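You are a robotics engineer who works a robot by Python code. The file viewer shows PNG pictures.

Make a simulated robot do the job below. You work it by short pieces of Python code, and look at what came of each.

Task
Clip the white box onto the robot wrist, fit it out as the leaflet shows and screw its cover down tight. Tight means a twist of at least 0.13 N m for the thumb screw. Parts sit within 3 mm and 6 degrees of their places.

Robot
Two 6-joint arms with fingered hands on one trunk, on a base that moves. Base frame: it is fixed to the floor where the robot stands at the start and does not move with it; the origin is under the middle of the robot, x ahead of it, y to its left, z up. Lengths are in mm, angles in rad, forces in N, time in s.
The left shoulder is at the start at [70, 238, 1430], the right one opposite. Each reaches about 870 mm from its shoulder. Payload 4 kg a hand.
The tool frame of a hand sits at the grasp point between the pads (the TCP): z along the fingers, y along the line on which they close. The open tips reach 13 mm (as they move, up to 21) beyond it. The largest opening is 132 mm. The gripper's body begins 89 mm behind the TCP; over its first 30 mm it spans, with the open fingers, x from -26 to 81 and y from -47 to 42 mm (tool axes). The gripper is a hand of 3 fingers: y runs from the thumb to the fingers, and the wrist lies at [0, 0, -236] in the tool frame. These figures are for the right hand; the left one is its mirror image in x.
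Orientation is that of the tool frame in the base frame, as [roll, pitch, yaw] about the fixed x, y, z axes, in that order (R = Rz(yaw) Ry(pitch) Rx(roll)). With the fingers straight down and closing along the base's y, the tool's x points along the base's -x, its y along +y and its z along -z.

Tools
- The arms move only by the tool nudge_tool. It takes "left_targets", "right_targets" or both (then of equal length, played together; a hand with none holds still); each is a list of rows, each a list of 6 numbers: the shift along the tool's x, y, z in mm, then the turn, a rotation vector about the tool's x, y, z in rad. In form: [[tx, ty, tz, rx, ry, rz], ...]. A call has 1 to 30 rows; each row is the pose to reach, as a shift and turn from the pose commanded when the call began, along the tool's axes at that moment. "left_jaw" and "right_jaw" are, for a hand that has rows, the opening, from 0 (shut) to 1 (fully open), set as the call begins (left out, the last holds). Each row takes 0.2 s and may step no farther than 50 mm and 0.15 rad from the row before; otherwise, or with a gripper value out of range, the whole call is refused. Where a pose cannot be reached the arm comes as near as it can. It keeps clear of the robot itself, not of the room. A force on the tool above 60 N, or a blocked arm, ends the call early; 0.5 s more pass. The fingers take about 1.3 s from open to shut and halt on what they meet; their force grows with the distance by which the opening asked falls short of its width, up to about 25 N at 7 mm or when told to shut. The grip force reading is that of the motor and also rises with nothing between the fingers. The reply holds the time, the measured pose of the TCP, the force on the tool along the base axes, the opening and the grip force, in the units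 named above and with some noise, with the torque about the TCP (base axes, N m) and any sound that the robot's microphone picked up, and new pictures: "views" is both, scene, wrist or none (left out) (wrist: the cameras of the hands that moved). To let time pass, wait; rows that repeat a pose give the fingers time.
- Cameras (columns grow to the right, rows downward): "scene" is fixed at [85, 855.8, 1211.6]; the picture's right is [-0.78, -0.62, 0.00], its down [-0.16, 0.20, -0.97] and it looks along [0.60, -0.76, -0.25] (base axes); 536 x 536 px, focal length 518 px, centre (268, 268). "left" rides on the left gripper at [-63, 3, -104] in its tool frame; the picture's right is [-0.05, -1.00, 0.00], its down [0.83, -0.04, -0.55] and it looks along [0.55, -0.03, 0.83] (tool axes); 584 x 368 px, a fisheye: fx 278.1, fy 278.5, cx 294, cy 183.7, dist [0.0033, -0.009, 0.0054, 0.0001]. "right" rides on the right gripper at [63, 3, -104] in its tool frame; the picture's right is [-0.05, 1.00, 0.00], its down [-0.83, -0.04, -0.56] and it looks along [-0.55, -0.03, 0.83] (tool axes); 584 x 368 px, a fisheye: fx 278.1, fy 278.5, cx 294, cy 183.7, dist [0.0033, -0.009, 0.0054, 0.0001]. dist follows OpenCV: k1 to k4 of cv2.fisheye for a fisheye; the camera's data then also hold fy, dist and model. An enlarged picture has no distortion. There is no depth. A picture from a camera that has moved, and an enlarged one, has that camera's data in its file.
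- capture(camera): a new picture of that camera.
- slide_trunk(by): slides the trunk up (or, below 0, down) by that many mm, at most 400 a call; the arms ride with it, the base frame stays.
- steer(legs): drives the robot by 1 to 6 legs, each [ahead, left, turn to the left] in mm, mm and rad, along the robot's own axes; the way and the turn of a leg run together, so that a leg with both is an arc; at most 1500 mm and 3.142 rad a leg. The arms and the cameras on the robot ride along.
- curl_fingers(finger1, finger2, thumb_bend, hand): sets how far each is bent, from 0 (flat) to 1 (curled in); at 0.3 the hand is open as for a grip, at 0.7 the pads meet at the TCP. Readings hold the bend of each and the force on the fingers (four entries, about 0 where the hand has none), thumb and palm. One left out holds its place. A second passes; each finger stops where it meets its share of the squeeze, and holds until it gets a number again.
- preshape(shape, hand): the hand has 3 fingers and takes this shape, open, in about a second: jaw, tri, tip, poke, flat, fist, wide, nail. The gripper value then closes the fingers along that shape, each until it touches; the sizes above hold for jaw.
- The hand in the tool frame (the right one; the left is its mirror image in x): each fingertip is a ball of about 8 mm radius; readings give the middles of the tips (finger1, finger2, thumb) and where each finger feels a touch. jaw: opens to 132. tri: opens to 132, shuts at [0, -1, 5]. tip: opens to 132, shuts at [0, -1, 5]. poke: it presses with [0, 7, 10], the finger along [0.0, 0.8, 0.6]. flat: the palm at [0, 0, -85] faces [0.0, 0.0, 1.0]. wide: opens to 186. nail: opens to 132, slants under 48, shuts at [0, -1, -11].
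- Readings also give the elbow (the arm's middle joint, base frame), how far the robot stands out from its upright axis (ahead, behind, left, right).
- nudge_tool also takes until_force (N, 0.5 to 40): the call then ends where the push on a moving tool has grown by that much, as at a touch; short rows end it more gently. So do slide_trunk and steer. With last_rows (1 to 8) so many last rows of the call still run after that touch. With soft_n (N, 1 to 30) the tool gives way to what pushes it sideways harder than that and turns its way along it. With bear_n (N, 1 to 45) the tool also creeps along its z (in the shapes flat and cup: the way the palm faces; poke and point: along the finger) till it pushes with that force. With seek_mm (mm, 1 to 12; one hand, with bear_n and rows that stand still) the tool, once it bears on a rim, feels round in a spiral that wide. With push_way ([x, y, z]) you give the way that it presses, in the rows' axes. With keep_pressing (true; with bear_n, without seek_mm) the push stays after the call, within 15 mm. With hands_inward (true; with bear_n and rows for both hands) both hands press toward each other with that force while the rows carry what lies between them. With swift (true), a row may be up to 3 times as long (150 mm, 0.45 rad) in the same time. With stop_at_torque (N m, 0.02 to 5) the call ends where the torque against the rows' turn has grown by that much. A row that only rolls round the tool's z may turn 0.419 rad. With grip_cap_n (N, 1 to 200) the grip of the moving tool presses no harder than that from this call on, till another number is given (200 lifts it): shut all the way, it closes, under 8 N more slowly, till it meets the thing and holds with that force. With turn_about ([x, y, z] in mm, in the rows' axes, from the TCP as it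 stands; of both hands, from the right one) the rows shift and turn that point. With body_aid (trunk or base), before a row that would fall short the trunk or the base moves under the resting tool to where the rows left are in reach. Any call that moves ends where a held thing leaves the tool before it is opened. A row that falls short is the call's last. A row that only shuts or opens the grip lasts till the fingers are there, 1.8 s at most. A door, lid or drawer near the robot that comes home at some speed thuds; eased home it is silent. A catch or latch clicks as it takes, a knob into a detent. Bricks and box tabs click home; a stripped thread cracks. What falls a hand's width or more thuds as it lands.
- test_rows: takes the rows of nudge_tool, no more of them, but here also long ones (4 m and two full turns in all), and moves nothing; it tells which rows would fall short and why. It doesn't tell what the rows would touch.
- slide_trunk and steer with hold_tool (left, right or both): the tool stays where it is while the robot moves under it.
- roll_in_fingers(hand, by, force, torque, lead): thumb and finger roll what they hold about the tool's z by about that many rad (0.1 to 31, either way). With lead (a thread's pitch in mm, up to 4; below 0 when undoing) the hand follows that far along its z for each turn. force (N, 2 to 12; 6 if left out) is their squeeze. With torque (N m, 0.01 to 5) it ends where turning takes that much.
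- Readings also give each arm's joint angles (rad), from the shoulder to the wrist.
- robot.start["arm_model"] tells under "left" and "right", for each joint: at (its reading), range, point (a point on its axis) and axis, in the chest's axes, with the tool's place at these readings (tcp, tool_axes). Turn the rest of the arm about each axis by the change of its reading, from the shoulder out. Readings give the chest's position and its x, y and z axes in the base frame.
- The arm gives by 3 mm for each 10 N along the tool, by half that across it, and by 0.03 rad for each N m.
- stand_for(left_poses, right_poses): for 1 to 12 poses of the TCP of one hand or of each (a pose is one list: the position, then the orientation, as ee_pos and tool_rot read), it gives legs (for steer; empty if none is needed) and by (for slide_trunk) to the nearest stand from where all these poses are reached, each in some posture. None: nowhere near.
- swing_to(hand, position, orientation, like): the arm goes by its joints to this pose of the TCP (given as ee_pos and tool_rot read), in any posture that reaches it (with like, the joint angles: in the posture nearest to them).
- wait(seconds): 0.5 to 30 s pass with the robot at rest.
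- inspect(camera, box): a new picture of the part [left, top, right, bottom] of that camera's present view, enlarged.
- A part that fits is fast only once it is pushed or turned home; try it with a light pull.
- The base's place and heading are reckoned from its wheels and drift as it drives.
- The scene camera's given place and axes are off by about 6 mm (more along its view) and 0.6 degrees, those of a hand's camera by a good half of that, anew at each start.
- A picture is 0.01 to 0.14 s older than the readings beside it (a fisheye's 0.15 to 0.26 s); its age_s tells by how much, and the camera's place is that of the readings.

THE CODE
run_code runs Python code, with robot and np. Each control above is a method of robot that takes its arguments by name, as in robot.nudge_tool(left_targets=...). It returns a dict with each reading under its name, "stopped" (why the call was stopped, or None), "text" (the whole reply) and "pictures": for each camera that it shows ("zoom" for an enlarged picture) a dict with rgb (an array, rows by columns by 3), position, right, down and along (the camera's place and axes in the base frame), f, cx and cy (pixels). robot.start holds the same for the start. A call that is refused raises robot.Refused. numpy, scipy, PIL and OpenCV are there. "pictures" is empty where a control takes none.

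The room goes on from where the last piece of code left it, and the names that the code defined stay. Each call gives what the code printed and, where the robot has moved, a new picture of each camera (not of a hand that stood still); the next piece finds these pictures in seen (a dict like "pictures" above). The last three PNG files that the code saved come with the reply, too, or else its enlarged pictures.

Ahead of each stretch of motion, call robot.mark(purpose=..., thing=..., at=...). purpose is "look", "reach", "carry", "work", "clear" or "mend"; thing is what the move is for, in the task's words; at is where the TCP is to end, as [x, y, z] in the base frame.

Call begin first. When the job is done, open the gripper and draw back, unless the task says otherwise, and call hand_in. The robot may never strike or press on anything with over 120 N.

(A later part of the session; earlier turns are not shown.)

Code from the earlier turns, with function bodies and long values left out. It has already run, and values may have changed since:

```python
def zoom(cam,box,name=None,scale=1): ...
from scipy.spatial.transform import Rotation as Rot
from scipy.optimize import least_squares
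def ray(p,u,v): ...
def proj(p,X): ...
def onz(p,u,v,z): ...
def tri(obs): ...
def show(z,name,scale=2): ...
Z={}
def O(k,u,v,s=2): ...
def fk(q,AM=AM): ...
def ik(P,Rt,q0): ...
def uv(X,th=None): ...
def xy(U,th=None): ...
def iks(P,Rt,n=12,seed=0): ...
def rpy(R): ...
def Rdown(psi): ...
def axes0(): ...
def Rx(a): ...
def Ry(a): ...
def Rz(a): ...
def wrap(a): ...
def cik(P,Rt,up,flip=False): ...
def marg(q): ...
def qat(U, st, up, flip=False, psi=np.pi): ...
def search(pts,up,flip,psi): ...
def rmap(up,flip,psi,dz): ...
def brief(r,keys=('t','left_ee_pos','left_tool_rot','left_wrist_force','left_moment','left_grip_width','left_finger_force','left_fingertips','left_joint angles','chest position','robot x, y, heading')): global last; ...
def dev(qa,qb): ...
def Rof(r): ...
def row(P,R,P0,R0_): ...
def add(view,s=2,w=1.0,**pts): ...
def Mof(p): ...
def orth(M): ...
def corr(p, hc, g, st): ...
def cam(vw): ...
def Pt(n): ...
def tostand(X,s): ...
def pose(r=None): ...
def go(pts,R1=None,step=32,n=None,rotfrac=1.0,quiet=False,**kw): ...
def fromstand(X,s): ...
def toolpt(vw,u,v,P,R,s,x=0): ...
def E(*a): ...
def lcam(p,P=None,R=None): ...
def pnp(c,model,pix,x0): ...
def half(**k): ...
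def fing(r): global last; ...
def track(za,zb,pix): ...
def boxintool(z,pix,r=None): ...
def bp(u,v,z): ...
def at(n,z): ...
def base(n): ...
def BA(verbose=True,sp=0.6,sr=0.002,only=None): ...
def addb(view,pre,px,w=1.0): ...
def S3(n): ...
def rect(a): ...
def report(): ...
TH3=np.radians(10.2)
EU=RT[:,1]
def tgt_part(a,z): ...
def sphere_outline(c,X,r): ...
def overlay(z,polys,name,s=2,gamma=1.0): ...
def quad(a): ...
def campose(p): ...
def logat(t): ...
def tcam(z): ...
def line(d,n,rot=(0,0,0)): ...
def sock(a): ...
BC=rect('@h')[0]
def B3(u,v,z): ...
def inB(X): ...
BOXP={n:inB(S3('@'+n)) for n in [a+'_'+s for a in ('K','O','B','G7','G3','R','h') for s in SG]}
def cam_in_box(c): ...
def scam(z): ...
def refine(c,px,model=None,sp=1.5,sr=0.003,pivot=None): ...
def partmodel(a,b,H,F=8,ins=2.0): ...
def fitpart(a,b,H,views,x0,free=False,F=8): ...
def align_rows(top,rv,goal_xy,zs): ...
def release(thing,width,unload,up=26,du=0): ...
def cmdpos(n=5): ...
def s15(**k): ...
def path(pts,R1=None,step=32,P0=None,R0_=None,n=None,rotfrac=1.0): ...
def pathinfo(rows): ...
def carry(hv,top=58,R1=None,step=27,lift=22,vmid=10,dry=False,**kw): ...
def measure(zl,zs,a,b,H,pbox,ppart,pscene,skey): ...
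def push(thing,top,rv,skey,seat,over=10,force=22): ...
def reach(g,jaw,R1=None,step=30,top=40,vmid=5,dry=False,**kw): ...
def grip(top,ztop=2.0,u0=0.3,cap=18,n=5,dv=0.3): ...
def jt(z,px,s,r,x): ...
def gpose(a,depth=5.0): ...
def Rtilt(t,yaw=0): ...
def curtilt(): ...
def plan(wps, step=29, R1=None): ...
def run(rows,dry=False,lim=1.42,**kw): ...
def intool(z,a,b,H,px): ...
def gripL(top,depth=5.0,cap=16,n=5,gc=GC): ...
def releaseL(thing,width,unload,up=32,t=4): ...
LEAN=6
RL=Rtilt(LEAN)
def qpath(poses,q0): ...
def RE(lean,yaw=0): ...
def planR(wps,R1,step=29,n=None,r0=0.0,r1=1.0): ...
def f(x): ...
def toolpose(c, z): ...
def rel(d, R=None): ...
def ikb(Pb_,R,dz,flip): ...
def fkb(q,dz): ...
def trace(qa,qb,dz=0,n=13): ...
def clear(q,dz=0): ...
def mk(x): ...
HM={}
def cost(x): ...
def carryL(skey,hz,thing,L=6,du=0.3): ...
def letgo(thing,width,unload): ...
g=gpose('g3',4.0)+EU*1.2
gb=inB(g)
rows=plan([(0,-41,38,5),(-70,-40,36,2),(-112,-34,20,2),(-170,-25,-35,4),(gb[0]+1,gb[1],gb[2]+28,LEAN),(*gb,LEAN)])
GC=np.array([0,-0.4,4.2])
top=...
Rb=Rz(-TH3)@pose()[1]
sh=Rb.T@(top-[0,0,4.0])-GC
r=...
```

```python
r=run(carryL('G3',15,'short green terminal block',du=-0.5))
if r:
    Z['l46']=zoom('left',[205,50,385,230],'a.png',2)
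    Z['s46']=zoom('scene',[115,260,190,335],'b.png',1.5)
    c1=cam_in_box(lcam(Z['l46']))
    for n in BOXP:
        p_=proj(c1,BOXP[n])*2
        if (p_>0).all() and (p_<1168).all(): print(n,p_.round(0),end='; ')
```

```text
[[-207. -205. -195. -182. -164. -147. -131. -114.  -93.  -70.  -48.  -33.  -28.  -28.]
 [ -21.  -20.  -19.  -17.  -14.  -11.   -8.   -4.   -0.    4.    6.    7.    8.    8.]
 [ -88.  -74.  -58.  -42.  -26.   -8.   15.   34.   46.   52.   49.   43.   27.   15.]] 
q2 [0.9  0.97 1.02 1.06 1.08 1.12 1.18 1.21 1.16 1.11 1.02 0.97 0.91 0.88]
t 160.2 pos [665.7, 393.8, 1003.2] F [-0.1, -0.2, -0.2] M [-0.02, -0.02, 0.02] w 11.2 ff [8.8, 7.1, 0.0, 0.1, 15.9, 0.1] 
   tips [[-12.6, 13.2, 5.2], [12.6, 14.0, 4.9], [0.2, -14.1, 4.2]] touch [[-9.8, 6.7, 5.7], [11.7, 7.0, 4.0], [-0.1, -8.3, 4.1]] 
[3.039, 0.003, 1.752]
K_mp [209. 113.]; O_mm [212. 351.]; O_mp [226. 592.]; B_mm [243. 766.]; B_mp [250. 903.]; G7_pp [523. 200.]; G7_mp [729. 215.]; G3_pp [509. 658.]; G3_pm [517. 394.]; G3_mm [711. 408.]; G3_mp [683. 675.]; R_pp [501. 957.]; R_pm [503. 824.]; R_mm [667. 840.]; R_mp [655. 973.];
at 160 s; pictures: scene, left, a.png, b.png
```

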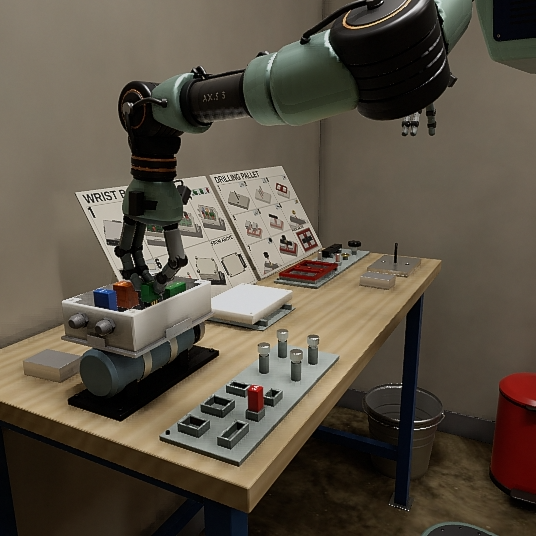

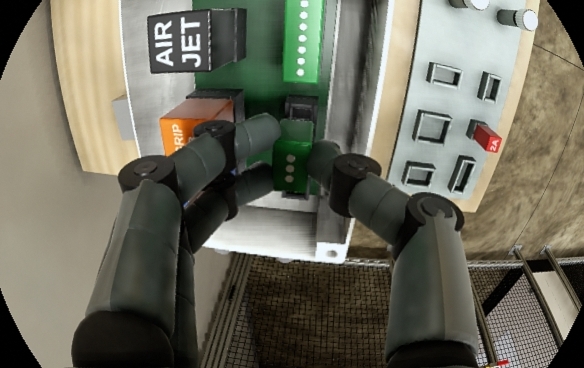

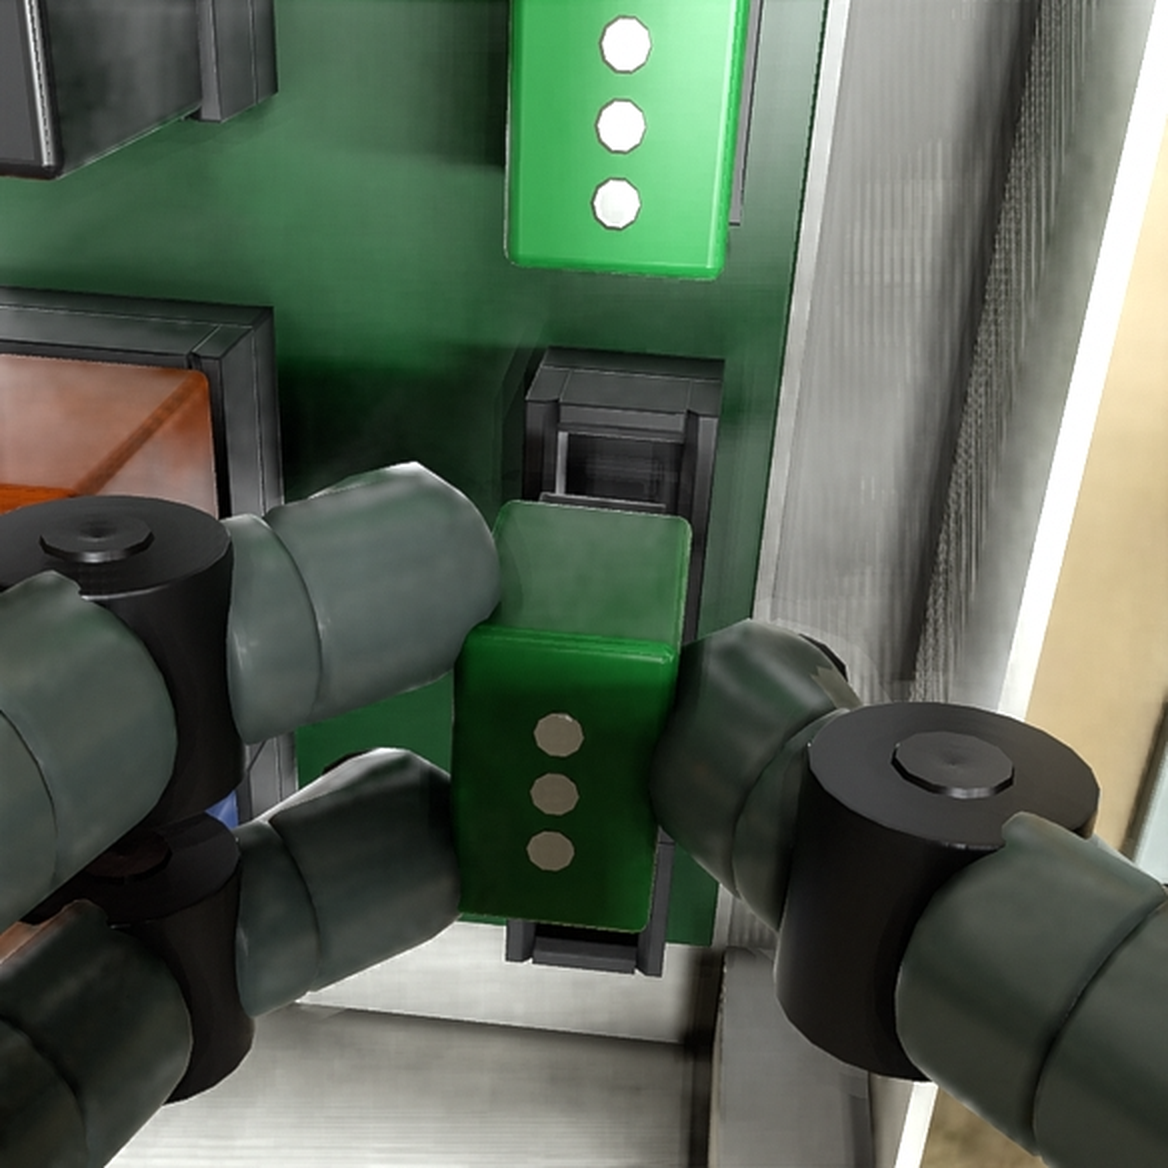

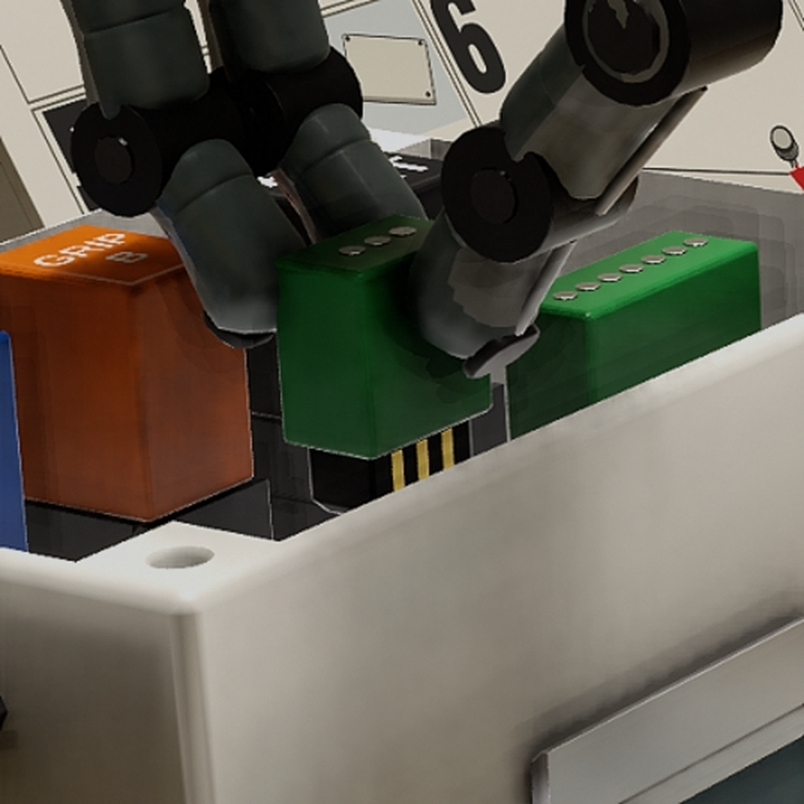

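```python
top,rv,foot=measure(Z['l46'],Z['s46'],16,25,25.5,
 half(G3_pm=(526,400),G3_mm=(720,416),K_mp=(219,122),O_mm=(221,358),R_pp=(506,961),R_mp=(661,977),G7_mp=(739,224)),
 half(tmm=(681,646),tmp=(647,934),tpp=(453,914),bpm=(504,500),bmm=(693,518),fpm=(543,494),fmm=(666,506)),
 s15(tpp=(275,262),tpm=(397,215),tmp=(368,277),bpp=(285,441),bmp=(373,458),bmm=(492,408),fpp=(311,500)),'G3')
if np.abs(foot[:2]-inB(sock('G3'))[:2]).max()<3.5 and np.linalg.norm(rv)<0.08:
    r=push('short green terminal block',top,rv*0.8,'G3',-0.8)
    Z['l47']=zoom('left',[205,50,385,230],'a.png',1.5)
    Z['s47']=zoom('scene',[115,260,190,335],'b.png',1.5)
```

```text
cam shift [ 0.92 -0.75  0.07] [0.6  0.2  1.67] rms 0.49
  top [-27.74   9.56  17.65] rot deg [ 0.4  -0.57 -0.55] H,F,inset [25.15  8.63  2.55] foot [-27.38   9.81 -18.12] rms 0.52
socket [-27.9    8.28 -26.42] tcp [-27.62   7.67  17.  ]
t 162.5 pos [665.3, 391.8, 984.3] F [-2.6, 2.1, 21.1] M [0.0, 0.03, 0.02] w 13.4 ff [11.0, 9.6, 0.1, 0.1, 22.5, 0.0] 
   tips [[-12.6, 13.2, 5.2], [11.6, 13.8, 3.6], [-0.5, -14.1, 3.1]] touch [[-9.8, 7.9, 4.4], [11.8, 7.6, 3.8], [0.4, -8.0, 3.9]] 
['heard: snap'] [-28.37   5.77  -1.9 ] cmd [-29.23   8.06 -13.12]
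at 163 s; pictures: scene, left, a.png, b.png
```

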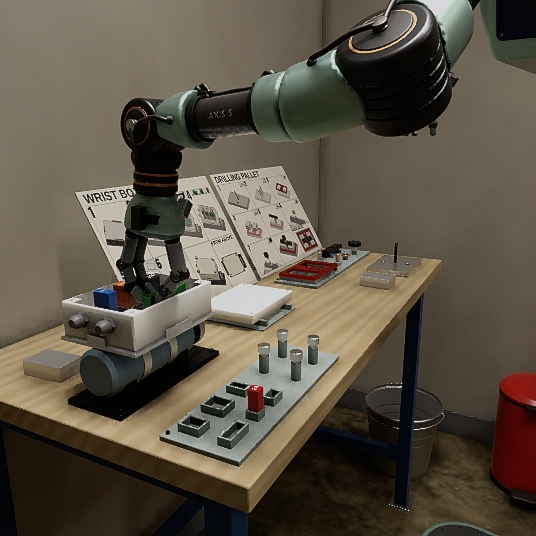

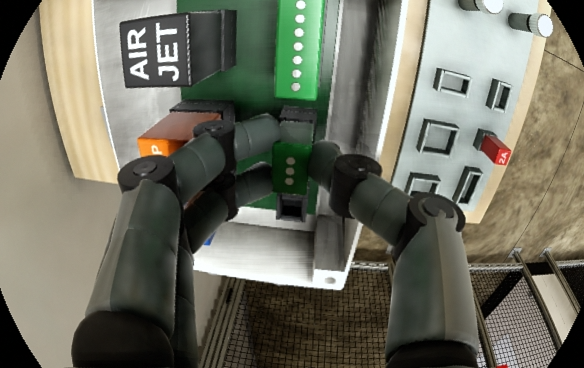

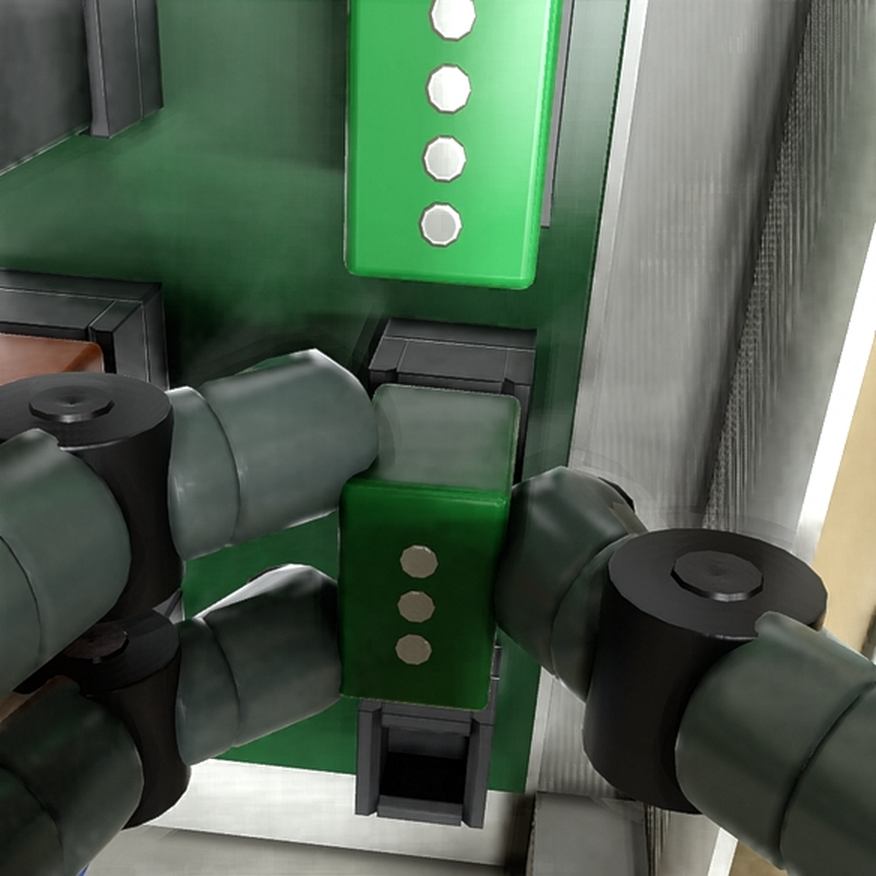

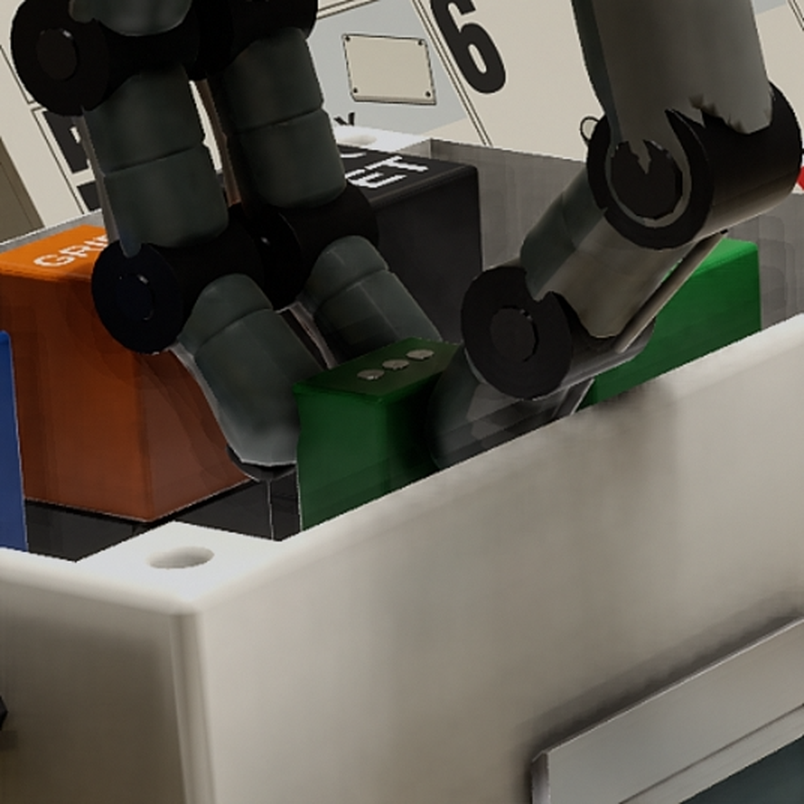

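```python
r=letgo('short green terminal block',17.5,10.2)
Z['l48']=zoom('left',[205,50,385,230],'a.png',1.5)
```

```text
t 163.4 pos [665.8, 391.9, 985.0] F [0.9, -0.5, 3.5] M [-0.03, 0.0, 0.04] w 12.9 ff [9.6, 8.4, 0.0, 0.1, 17.8, 0.0] 
   tips [[-12.6, 13.2, 5.2], [11.6, 13.8, 3.6], [-0.5, -14.1, 3.1]] touch [[-10.0, 8.2, 6.1], [12.8, 8.2, 4.0], [-0.6, -7.7, 4.7]] 
t 165.2 pos [664.8, 394.1, 985.1] F [0.15, -1.09, 0.25] M [-0.01, 0.0, -0.01] w 17.1 ff [0.2, 0.2, 0.1, 0.1, 0.2, 0.0] 
   tips [[-12.0, 14.6, 5.1], [11.4, 16.3, 4.9], [-0.4, -16.6, 4.3]] touch [None, None, [-0.3, -8.0, 4.3]]
at 165 s; pictures: scene, left, a.png
```

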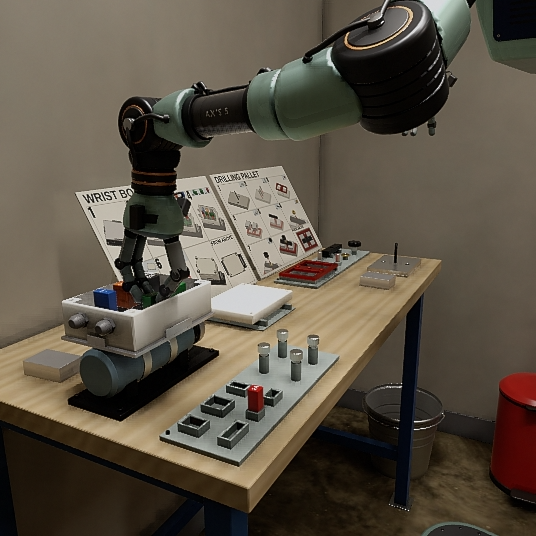

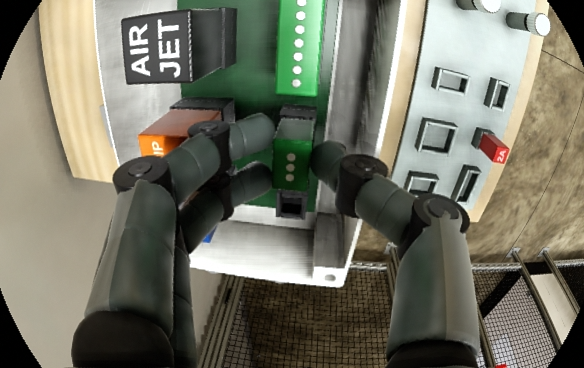

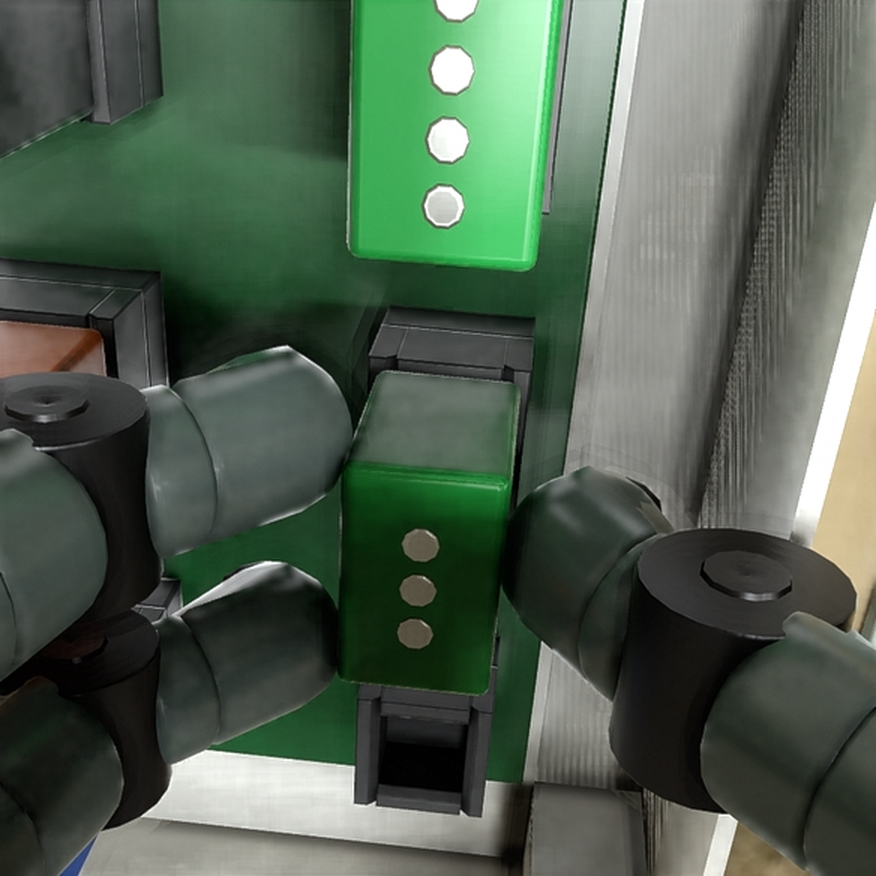

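```python
r=robot.nudge_tool(left_targets=[rel((0,0,3)),rel((0,0,10)),rel((-1,0,22))]); fing(r)
g=B3(-208.3,27.4,889.6-BC[2]-5)-RL@GC+EU*1.0; gb=inB(g); robot.mark(purpose='reach',thing='red 2A fuse',at=[float(a) for a in g])
rows=plan([(-48,8,33,4),(-85,8,30,2),(-120,10,10,1),(-170,20,-35,3),(gb[0]+1,gb[1],gb[2]+26,LEAN),(*gb,LEAN)])
r=run(rows,left_jaw=27/132)
if r: Z['l49']=zoom('left',[215,70,375,230],'a.png',2)
Z['s49']=zoom('scene',[115,260,190,335],'b.png',1.5)
```

```text
t 166.2 pos [664.7, 393.1, 1005.1] F [0.1, 0.4, 0.0] M [-0.01, 0.0, 0.0] w 17.0 ff [0.0, 0.1, 0.0, 0.0, 0.0, 0.0] 
   tips [[-12.6, 16.0, 5.4], [11.4, 16.3, 4.9], [-0.4, -16.6, 4.3]] touch None 
[[ -40.  -57.  -80. -103. -127. -148. -168. -190. -205. -207. -207.]
 [   8.    8.    8.    9.   11.   15.   20.   24.   27.   27.   27.]
 [  30.   33.   31.   22.    5.  -14.  -33.  -50.  -66.  -83.  -97.]] 
q2 [0.95 1.   1.08 1.15 1.19 1.22 1.22 1.22 1.17 1.06 0.98]
t 168.8 pos [486.8, 381.5, 888.2] F [0.0, 0.0, 0.3] M [-0.01, -0.01, 0.02] w 26.2 ff [0.1, 0.0, 0.0, 0.1, 0.1, 0.0] 
   tips [[-12.1, 20.8, 5.1], [11.9, 22.2, 4.6], [-0.4, -21.6, 4.0]] touch None 
[3.037, 0.005, 1.75]
at 169 s; pictures: scene, left, a.png, b.png
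```

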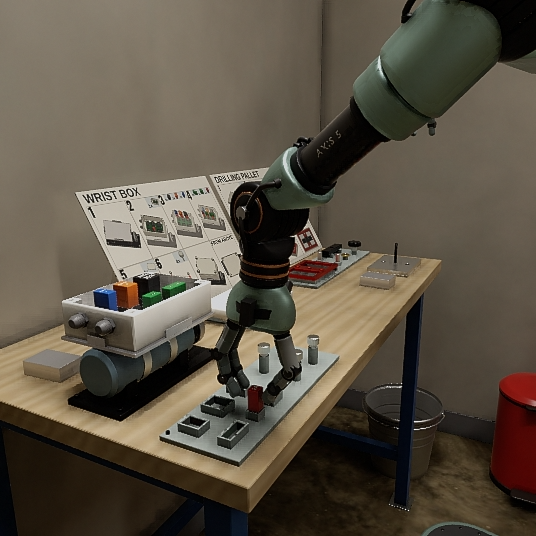

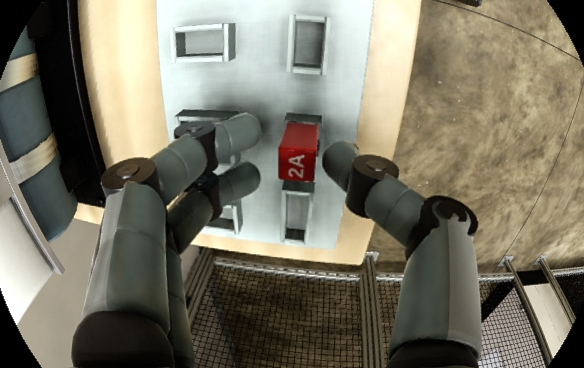

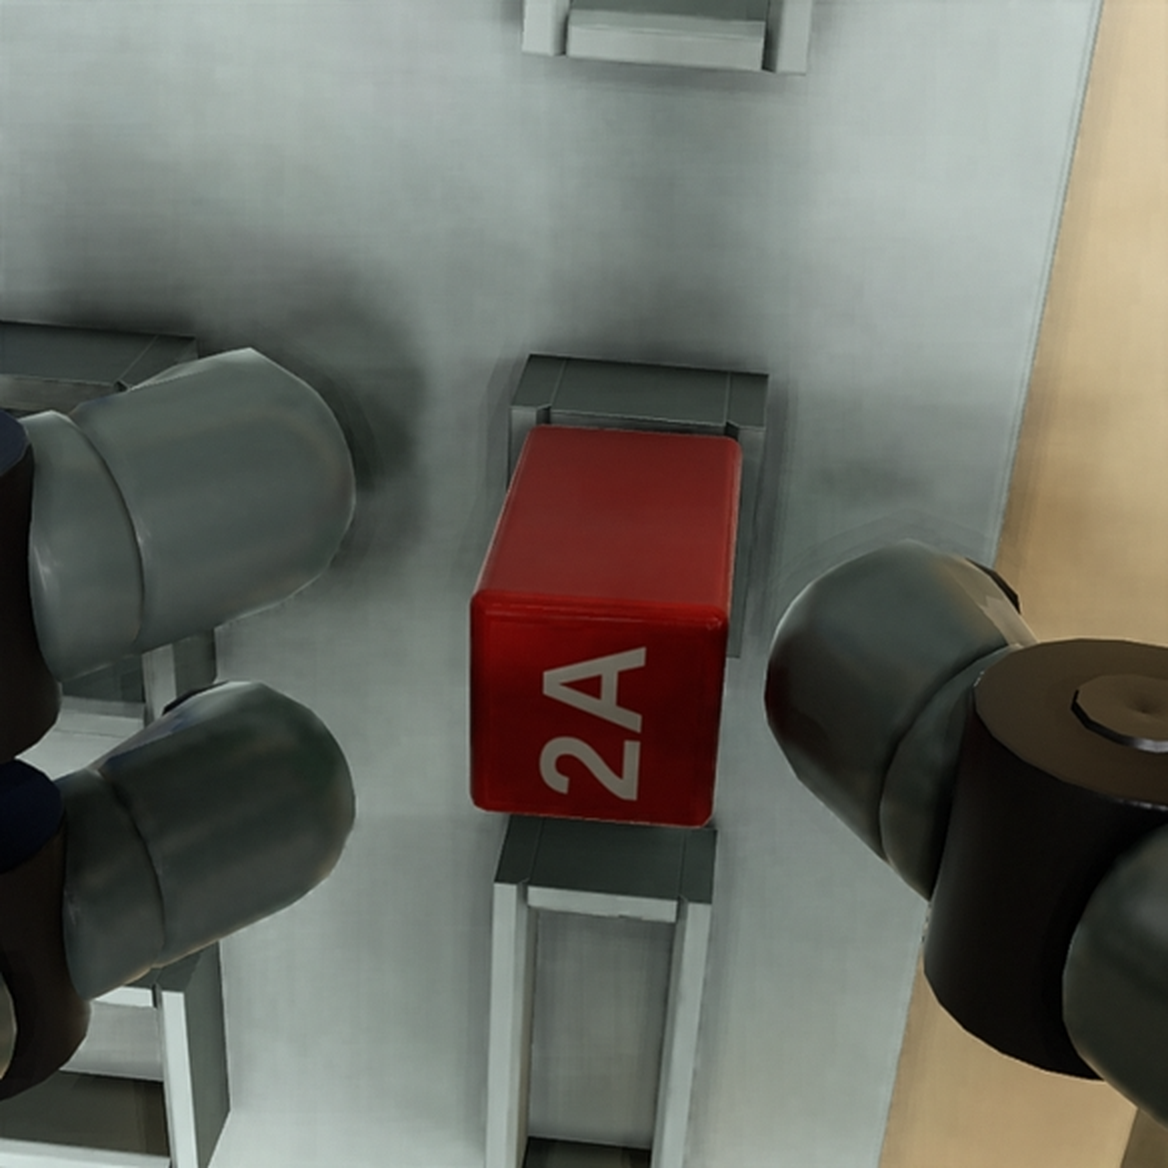

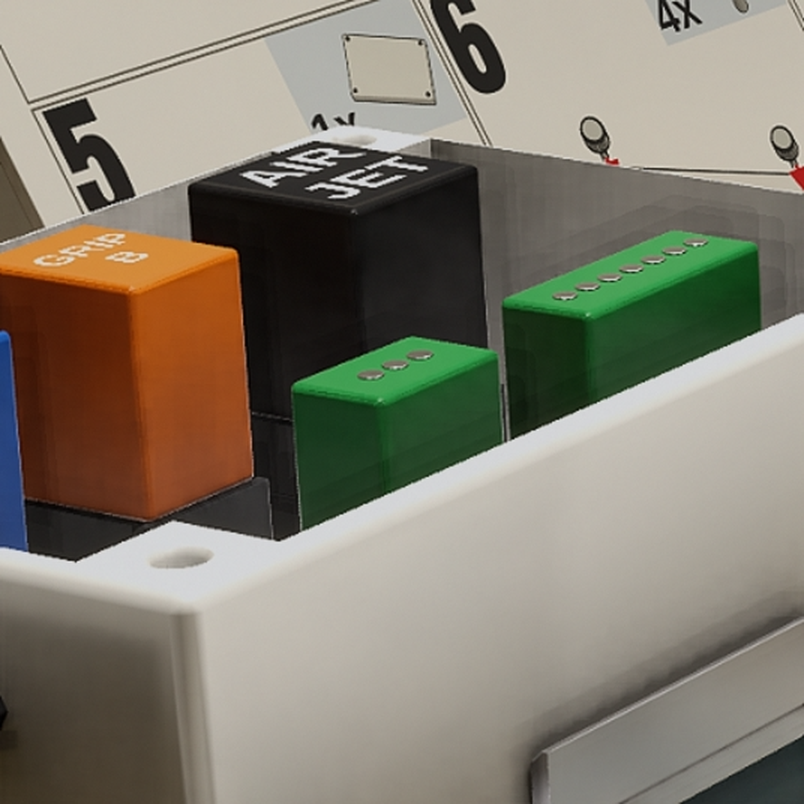

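```python
top,rv=intool(Z['l49'],16,16,29.5,half(tpm=(471,590),tmm=(730,606),tmp=(712,827),tpp=(470,809),bpm=(531,424),bmm=(743,437)))
Rb=Rz(-TH3)@pose()[1]; gc=np.array([0.3,0.8,4.2]); sh=Rb.T@(top-[0,0,5.5])-gc
if np.linalg.norm(sh)<5.5:
    r=gripL(top,5.5,17,gc=gc); zl=zoom('left',[215,70,375,230],'a.png',1.5)
else: print(sh)
```

```text
top [-1.75 -1.77  2.07] rot deg [1.08 0.15 1.5 ] H,F,inset [28.87  8.    2.  ] foot [ -1.86  -1.04 -36.79] rms 0.3
shift [-2.  -2.9 -1. ]
t 170.3 pos [484.3, 379.7, 886.5] F [-0.42, -0.3, 0.33] M [0.0, 0.04, -0.02] w 9.4 ff [2.3, 10.0, 0.1, 0.0, 12.6, 0.0] 
   tips [[-11.3, 3.7, 2.5], [12.3, 16.1, 5.2], [0.6, -10.1, 3.4]] touch [[-4.1, 2.6, 2.4], [10.8, 11.0, 3.7], [1.3, -4.1, 3.7]]
at 170 s; pictures: scene, left, a.png
```

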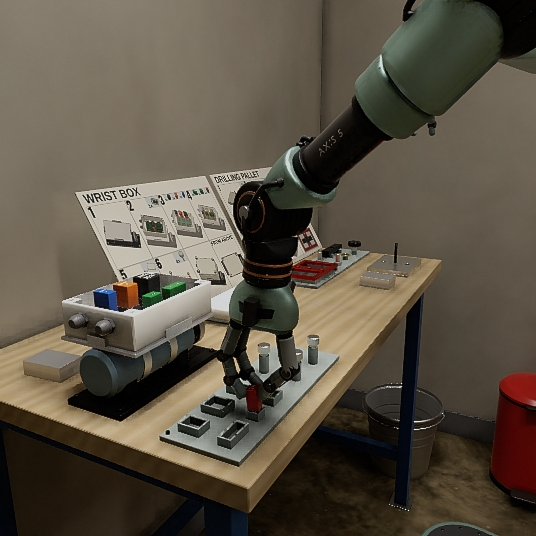

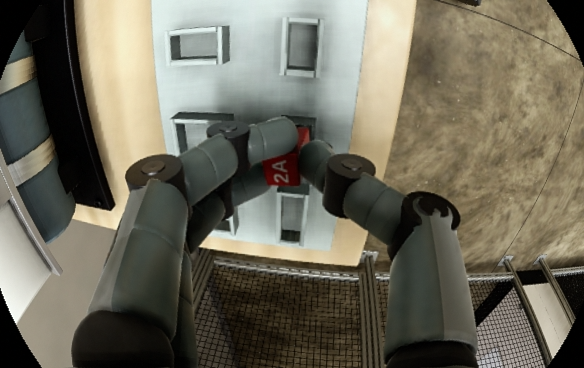

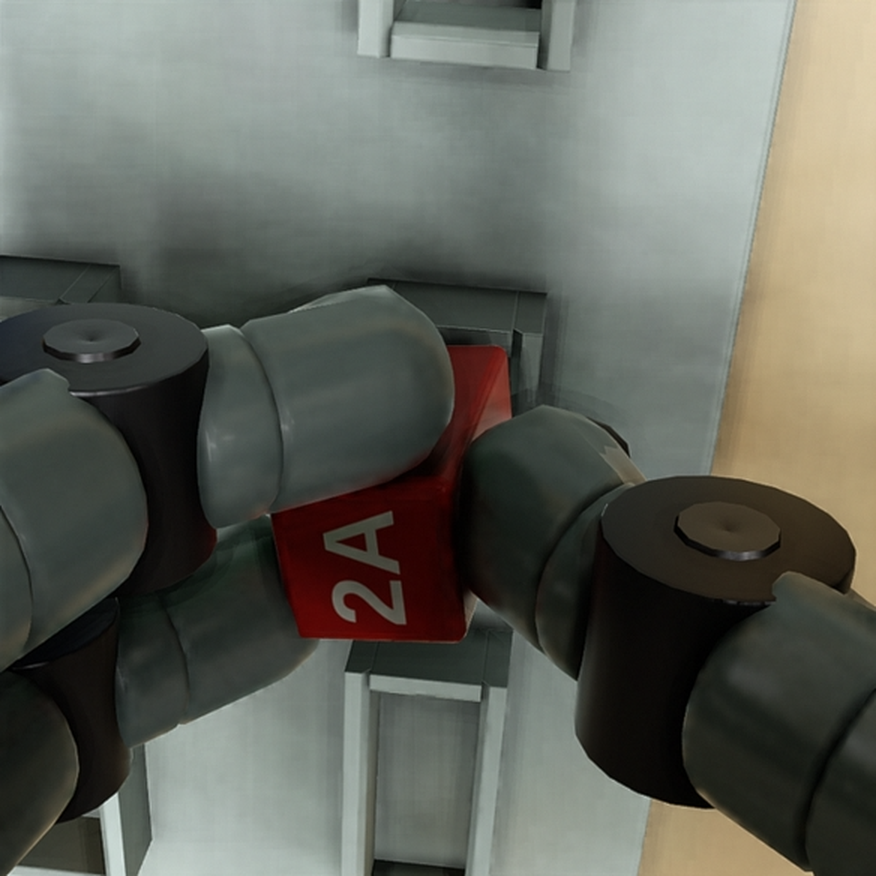

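```python
robot.mark(purpose='mend',thing='red 2A fuse',at=[float(a) for a in pose()[0]])
r=robot.nudge_tool(left_targets=[[0,0,0,0,0,0],rel((0,1.0,0)),rel((0,2.0,0)),rel((0,2.0,0))],left_jaw=21/132); fing(r); print(inB(pose()[0]),inB(cmdpos()))
Z['l50']=zoom('left',[235,90,355,210],'a.png',2)
Z['s50']=zoom('scene',[220,360,295,435],'b.png',2)
```

```text
t 172.0 pos [484.3, 382.3, 889.0] F [-0.4, -0.5, 0.2] M [-0.04, 0.01, -0.02] w 20.5 ff [0.0, 0.0, 0.0, 0.0, 0.1, 0.0] 
   tips [[-12.1, 17.8, 4.4], [12.1, 18.9, 5.1], [1.0, -18.8, 4.5]] touch None 
[-208.19   28.47  -97.2 ] [-209.39   26.61  -97.78]
at 172 s; pictures: scene, left, a.png, b.png
```

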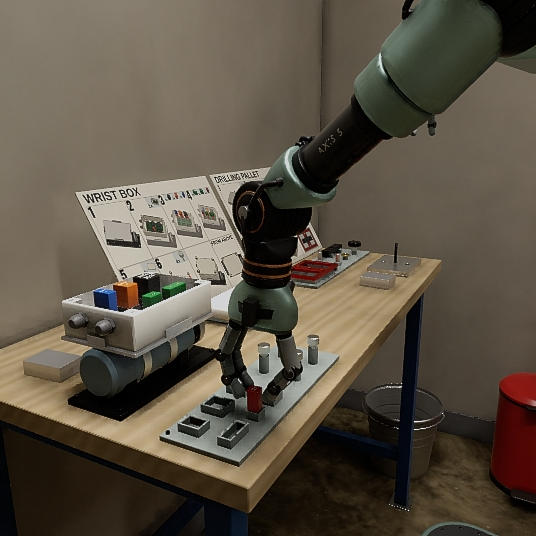

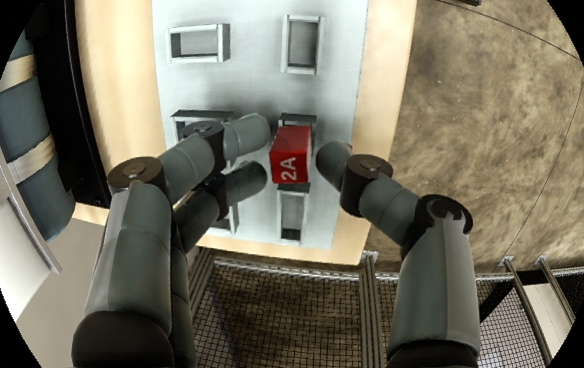

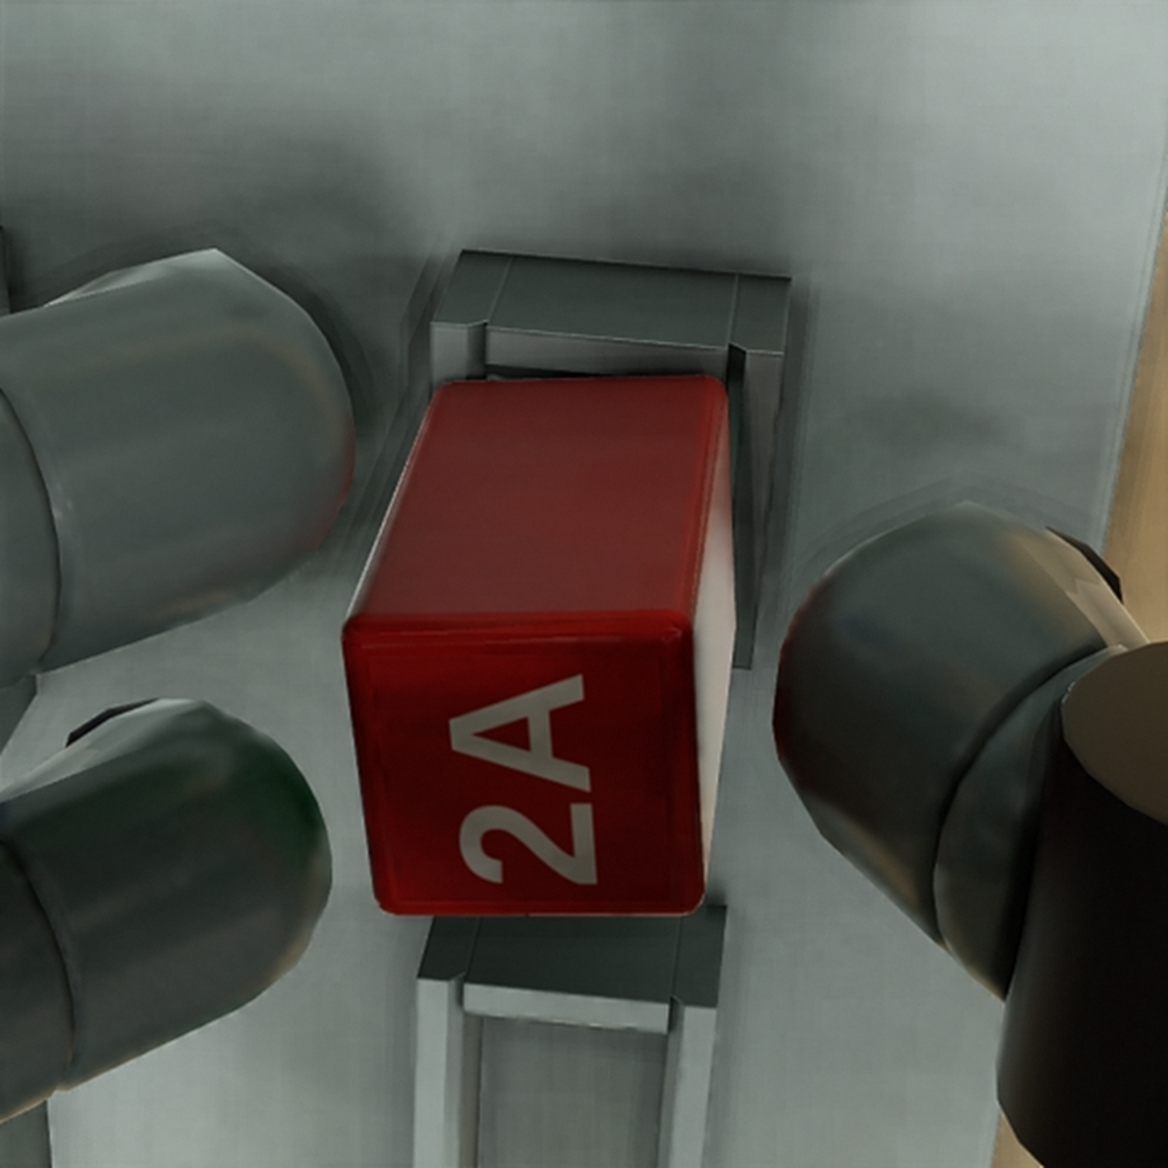

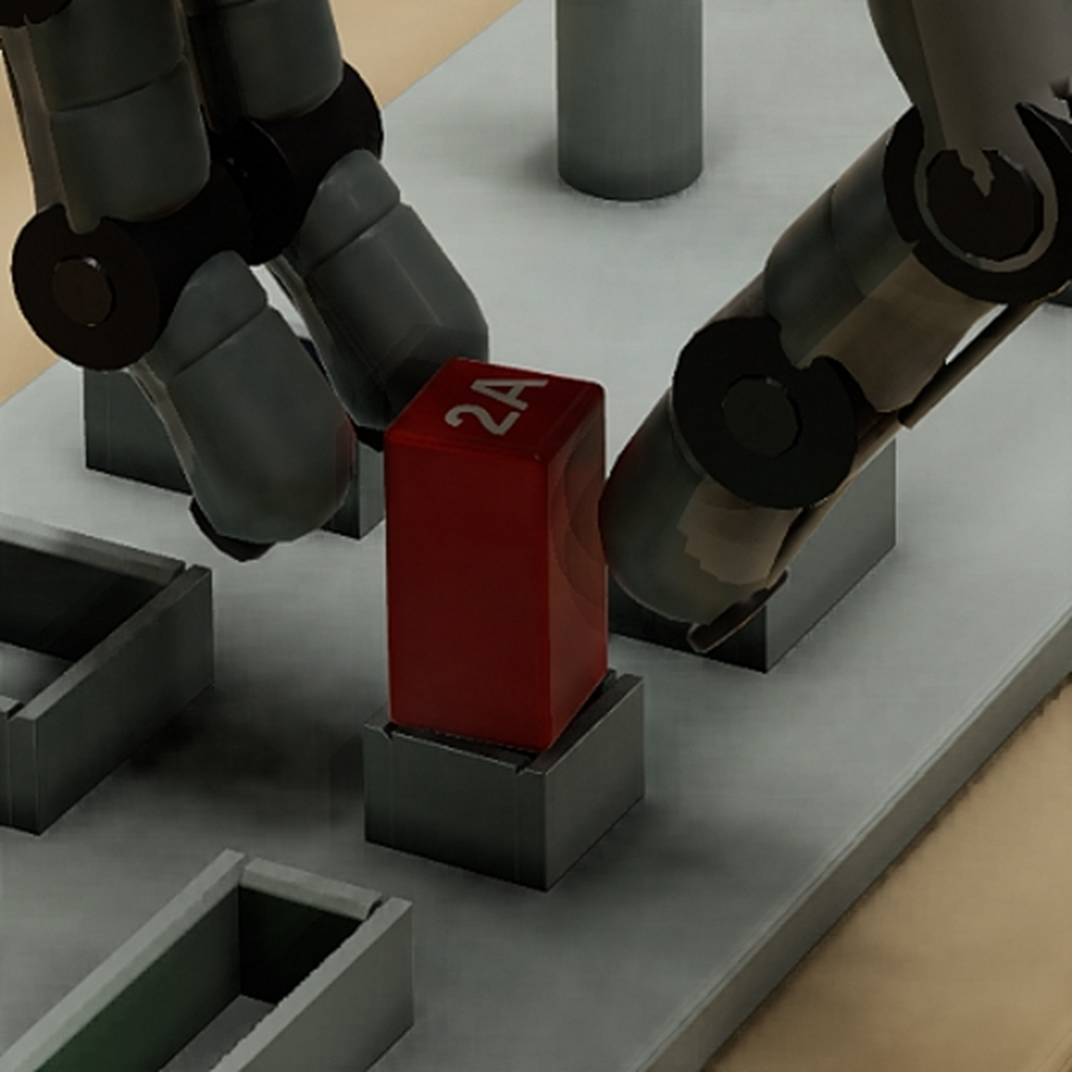

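```python
zl,zs=Z['l50'],Z['s50']
ph=half(rtpm=(431,322),rtmm=(783,353),rbpm=(463,250),rbmm=(791,278),rtmp=(751,668),htpm=(417,979),htmm=(718,1008),hbmm=(726,906))
c1=refine(cam_in_box(lcam(zl)),ph,HM,sp=2,sr=0.003)
c2=scam(zs); c2=refine(c2,half(rtmp=(545,775),rtmm=(643,678),rtpp=(363,725),rbmp=(546,891),rbmm=(645,793),rbpp=(365,840),htpm=(229,849),htmm=(412,903)),HM,sp=1,sr=0.001)
pl=half(tpm=(341,617),tmm=(692,612),tmp=(705,912),tpp=(380,914),bpm=(443,381),bmm=(724,375))
ps=half(tpp=(384,432),tmp=(543,459),tmm=(605,386),tpm=(452,357),bpp=(389,724),bmp=(549,752),bmm=(608,673))
def fit2(a,b,H,views,x0,prior=0.5):
    mm=partmodel(a,b,H,8.4,2.4)
    f=lambda x:np.concatenate([(proj(c,np.array([mm[n] for n in px])@Rot.from_rotvec(x[3:]).as_matrix().T+x[:3])-np.array(list(px.values()))).ravel()*w for c,px,w in views]+[x[3:]/prior])
    s=least_squares(f,np.r_[x0,0,0,0],loss='soft_l1',f_scale=2); R=Rot.from_rotvec(s.x[3:]).as_matrix()
    print('  top',s.x[:3],'deg',np.degrees(s.x[3:]),'foot',s.x[:3]+R@[0,0,-H-10.4],'rms',np.sqrt(np.mean(s.fun**2)).round(2)); return s.x[:3],s.x[3:]
for views in ([(c1,pl,1)],[(c2,ps,1)],[(c1,pl,1),(c2,ps,1)]): top,rv=fit2(16,16,29.5,views,np.array([-208,28,-96.]))
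Pq,Rq=toolpose(c1,zl); tips=Pq+np.array([[-12,18.4,4.7],[12,18.4,4.7],[0,-18.8,4.5]])@Rq.T; print(Pq,tips)
overlay(zs,[(sphere_outline(c2,t_,8),'yellow') for t_ in tips],'b.png',2,0.6)
overlay(zl,[(sphere_outline(c1,t_,8),'yellow') for t_ in tips],'a.png',1.5,0.7)
```

```text
cam shift [-0.11  0.01 -0.64] [ 0.06  0.22 -0.29] rms 0.69
  cam shift [-0.09  0.12  0.04] [ 0.09  0.13 -0.14] rms 0.58
  top [-207.94   27.97  -96.3 ] deg [1.07 0.04 6.88] foot [-208.01   28.72 -136.19] rms 0.6
  top [-204.79   23.1  -100.17] deg [0.47 0.34 6.92] foot [-205.05   23.41 -140.07] rms 0.51
  top [-207.86   28.31  -96.85] deg [0.76 0.16 6.97] foot [-208.01   28.83 -136.75] rms 0.86
[-209.45   27.61  -97.69] [[-190.65   15.61 -100.37]
 [-190.67   39.61 -100.5 ]
 [-227.68   27.56 -104.14]]
at 172 s; pictures: b.png, a.png
```

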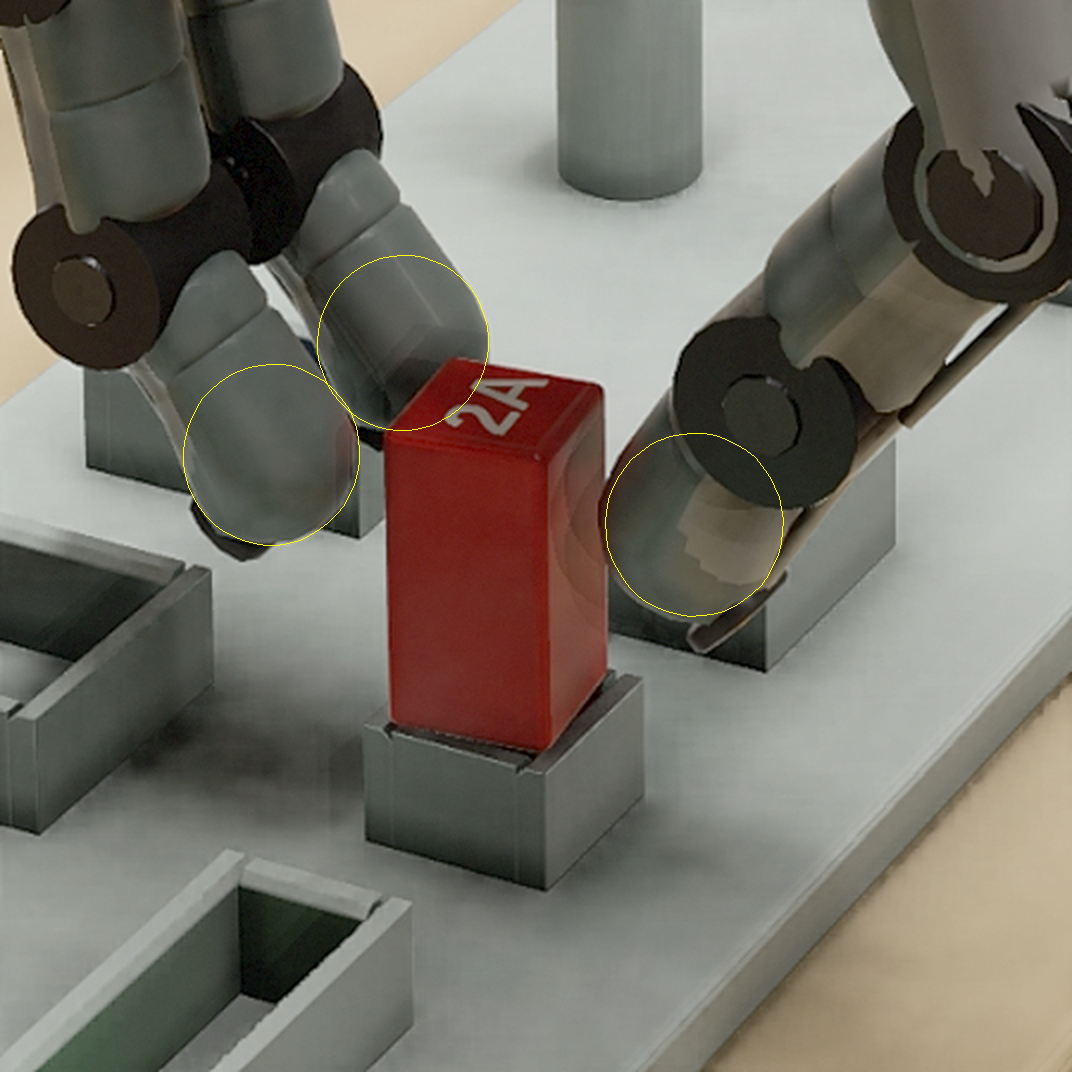

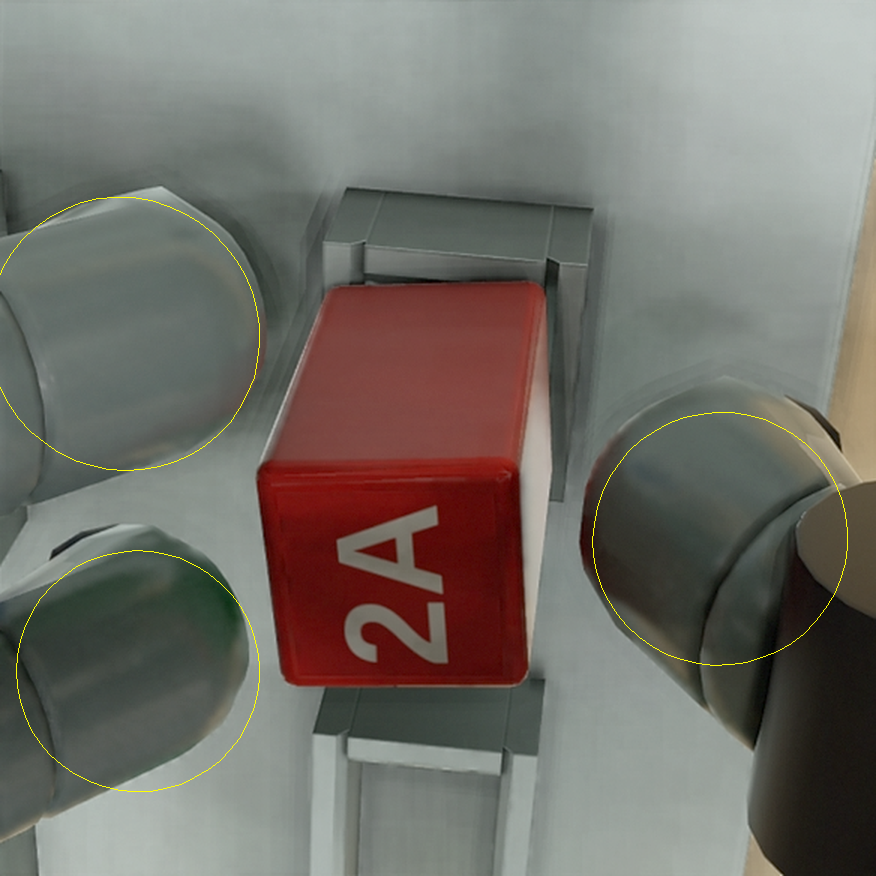

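```python
Rg=Rz(np.radians(7))@Rq; Pg=np.array([-207.9,28.45,-96.7-5.5])-Rg@np.array([0,0.5,4.5]); rw=row(Pg,Rg,Pq,Rq); print(np.round(rw,2))
robot.mark(purpose='reach',thing='red 2A fuse',at=[float(a) for a in B3(*Pg)])
r=robot.nudge_tool(left_targets=[list(np.array(rw)*0.6),rw]); fing(r)
r=robot.nudge_tool(left_targets=[[0,0,0,0,0,0]]*2,left_jaw=5.5/132,grip_cap_n=17); fing(r)
Z['l51']=zoom('left',[235,90,355,210],'a.png',1.5)
Z['s51']=zoom('scene',[220,360,295,435],'b.png',1.5)
```

```text
[ 0.75  0.58  0.14 -0.    0.01 -0.12]
t 172.8 pos [484.1, 382.6, 889.2] F [0.7, 0.6, -0.7] M [-0.03, -0.01, -0.05] w 20.4 ff [0.0, 0.0, 0.1, 0.1, 0.1, 0.0] 
   tips [[-12.1, 17.8, 4.4], [12.1, 18.9, 5.1], [1.0, -18.8, 4.5]] touch None 
t 174.0 pos [484.9, 382.6, 886.9] F [-0.51, -0.33, 0.61] M [-0.02, 0.01, -0.05] w 11.1 ff [5.4, 9.0, 0.0, 0.0, 15.9, 0.0] 
   tips [[-11.7, 12.7, 3.9], [11.8, 14.4, 4.5], [0.2, -12.8, 4.5]] touch [[-5.7, 10.0, 3.7], [10.0, 8.9, 5.8], [0.0, -7.3, 3.5]]
at 174 s; pictures: scene, left, a.png, b.png
```

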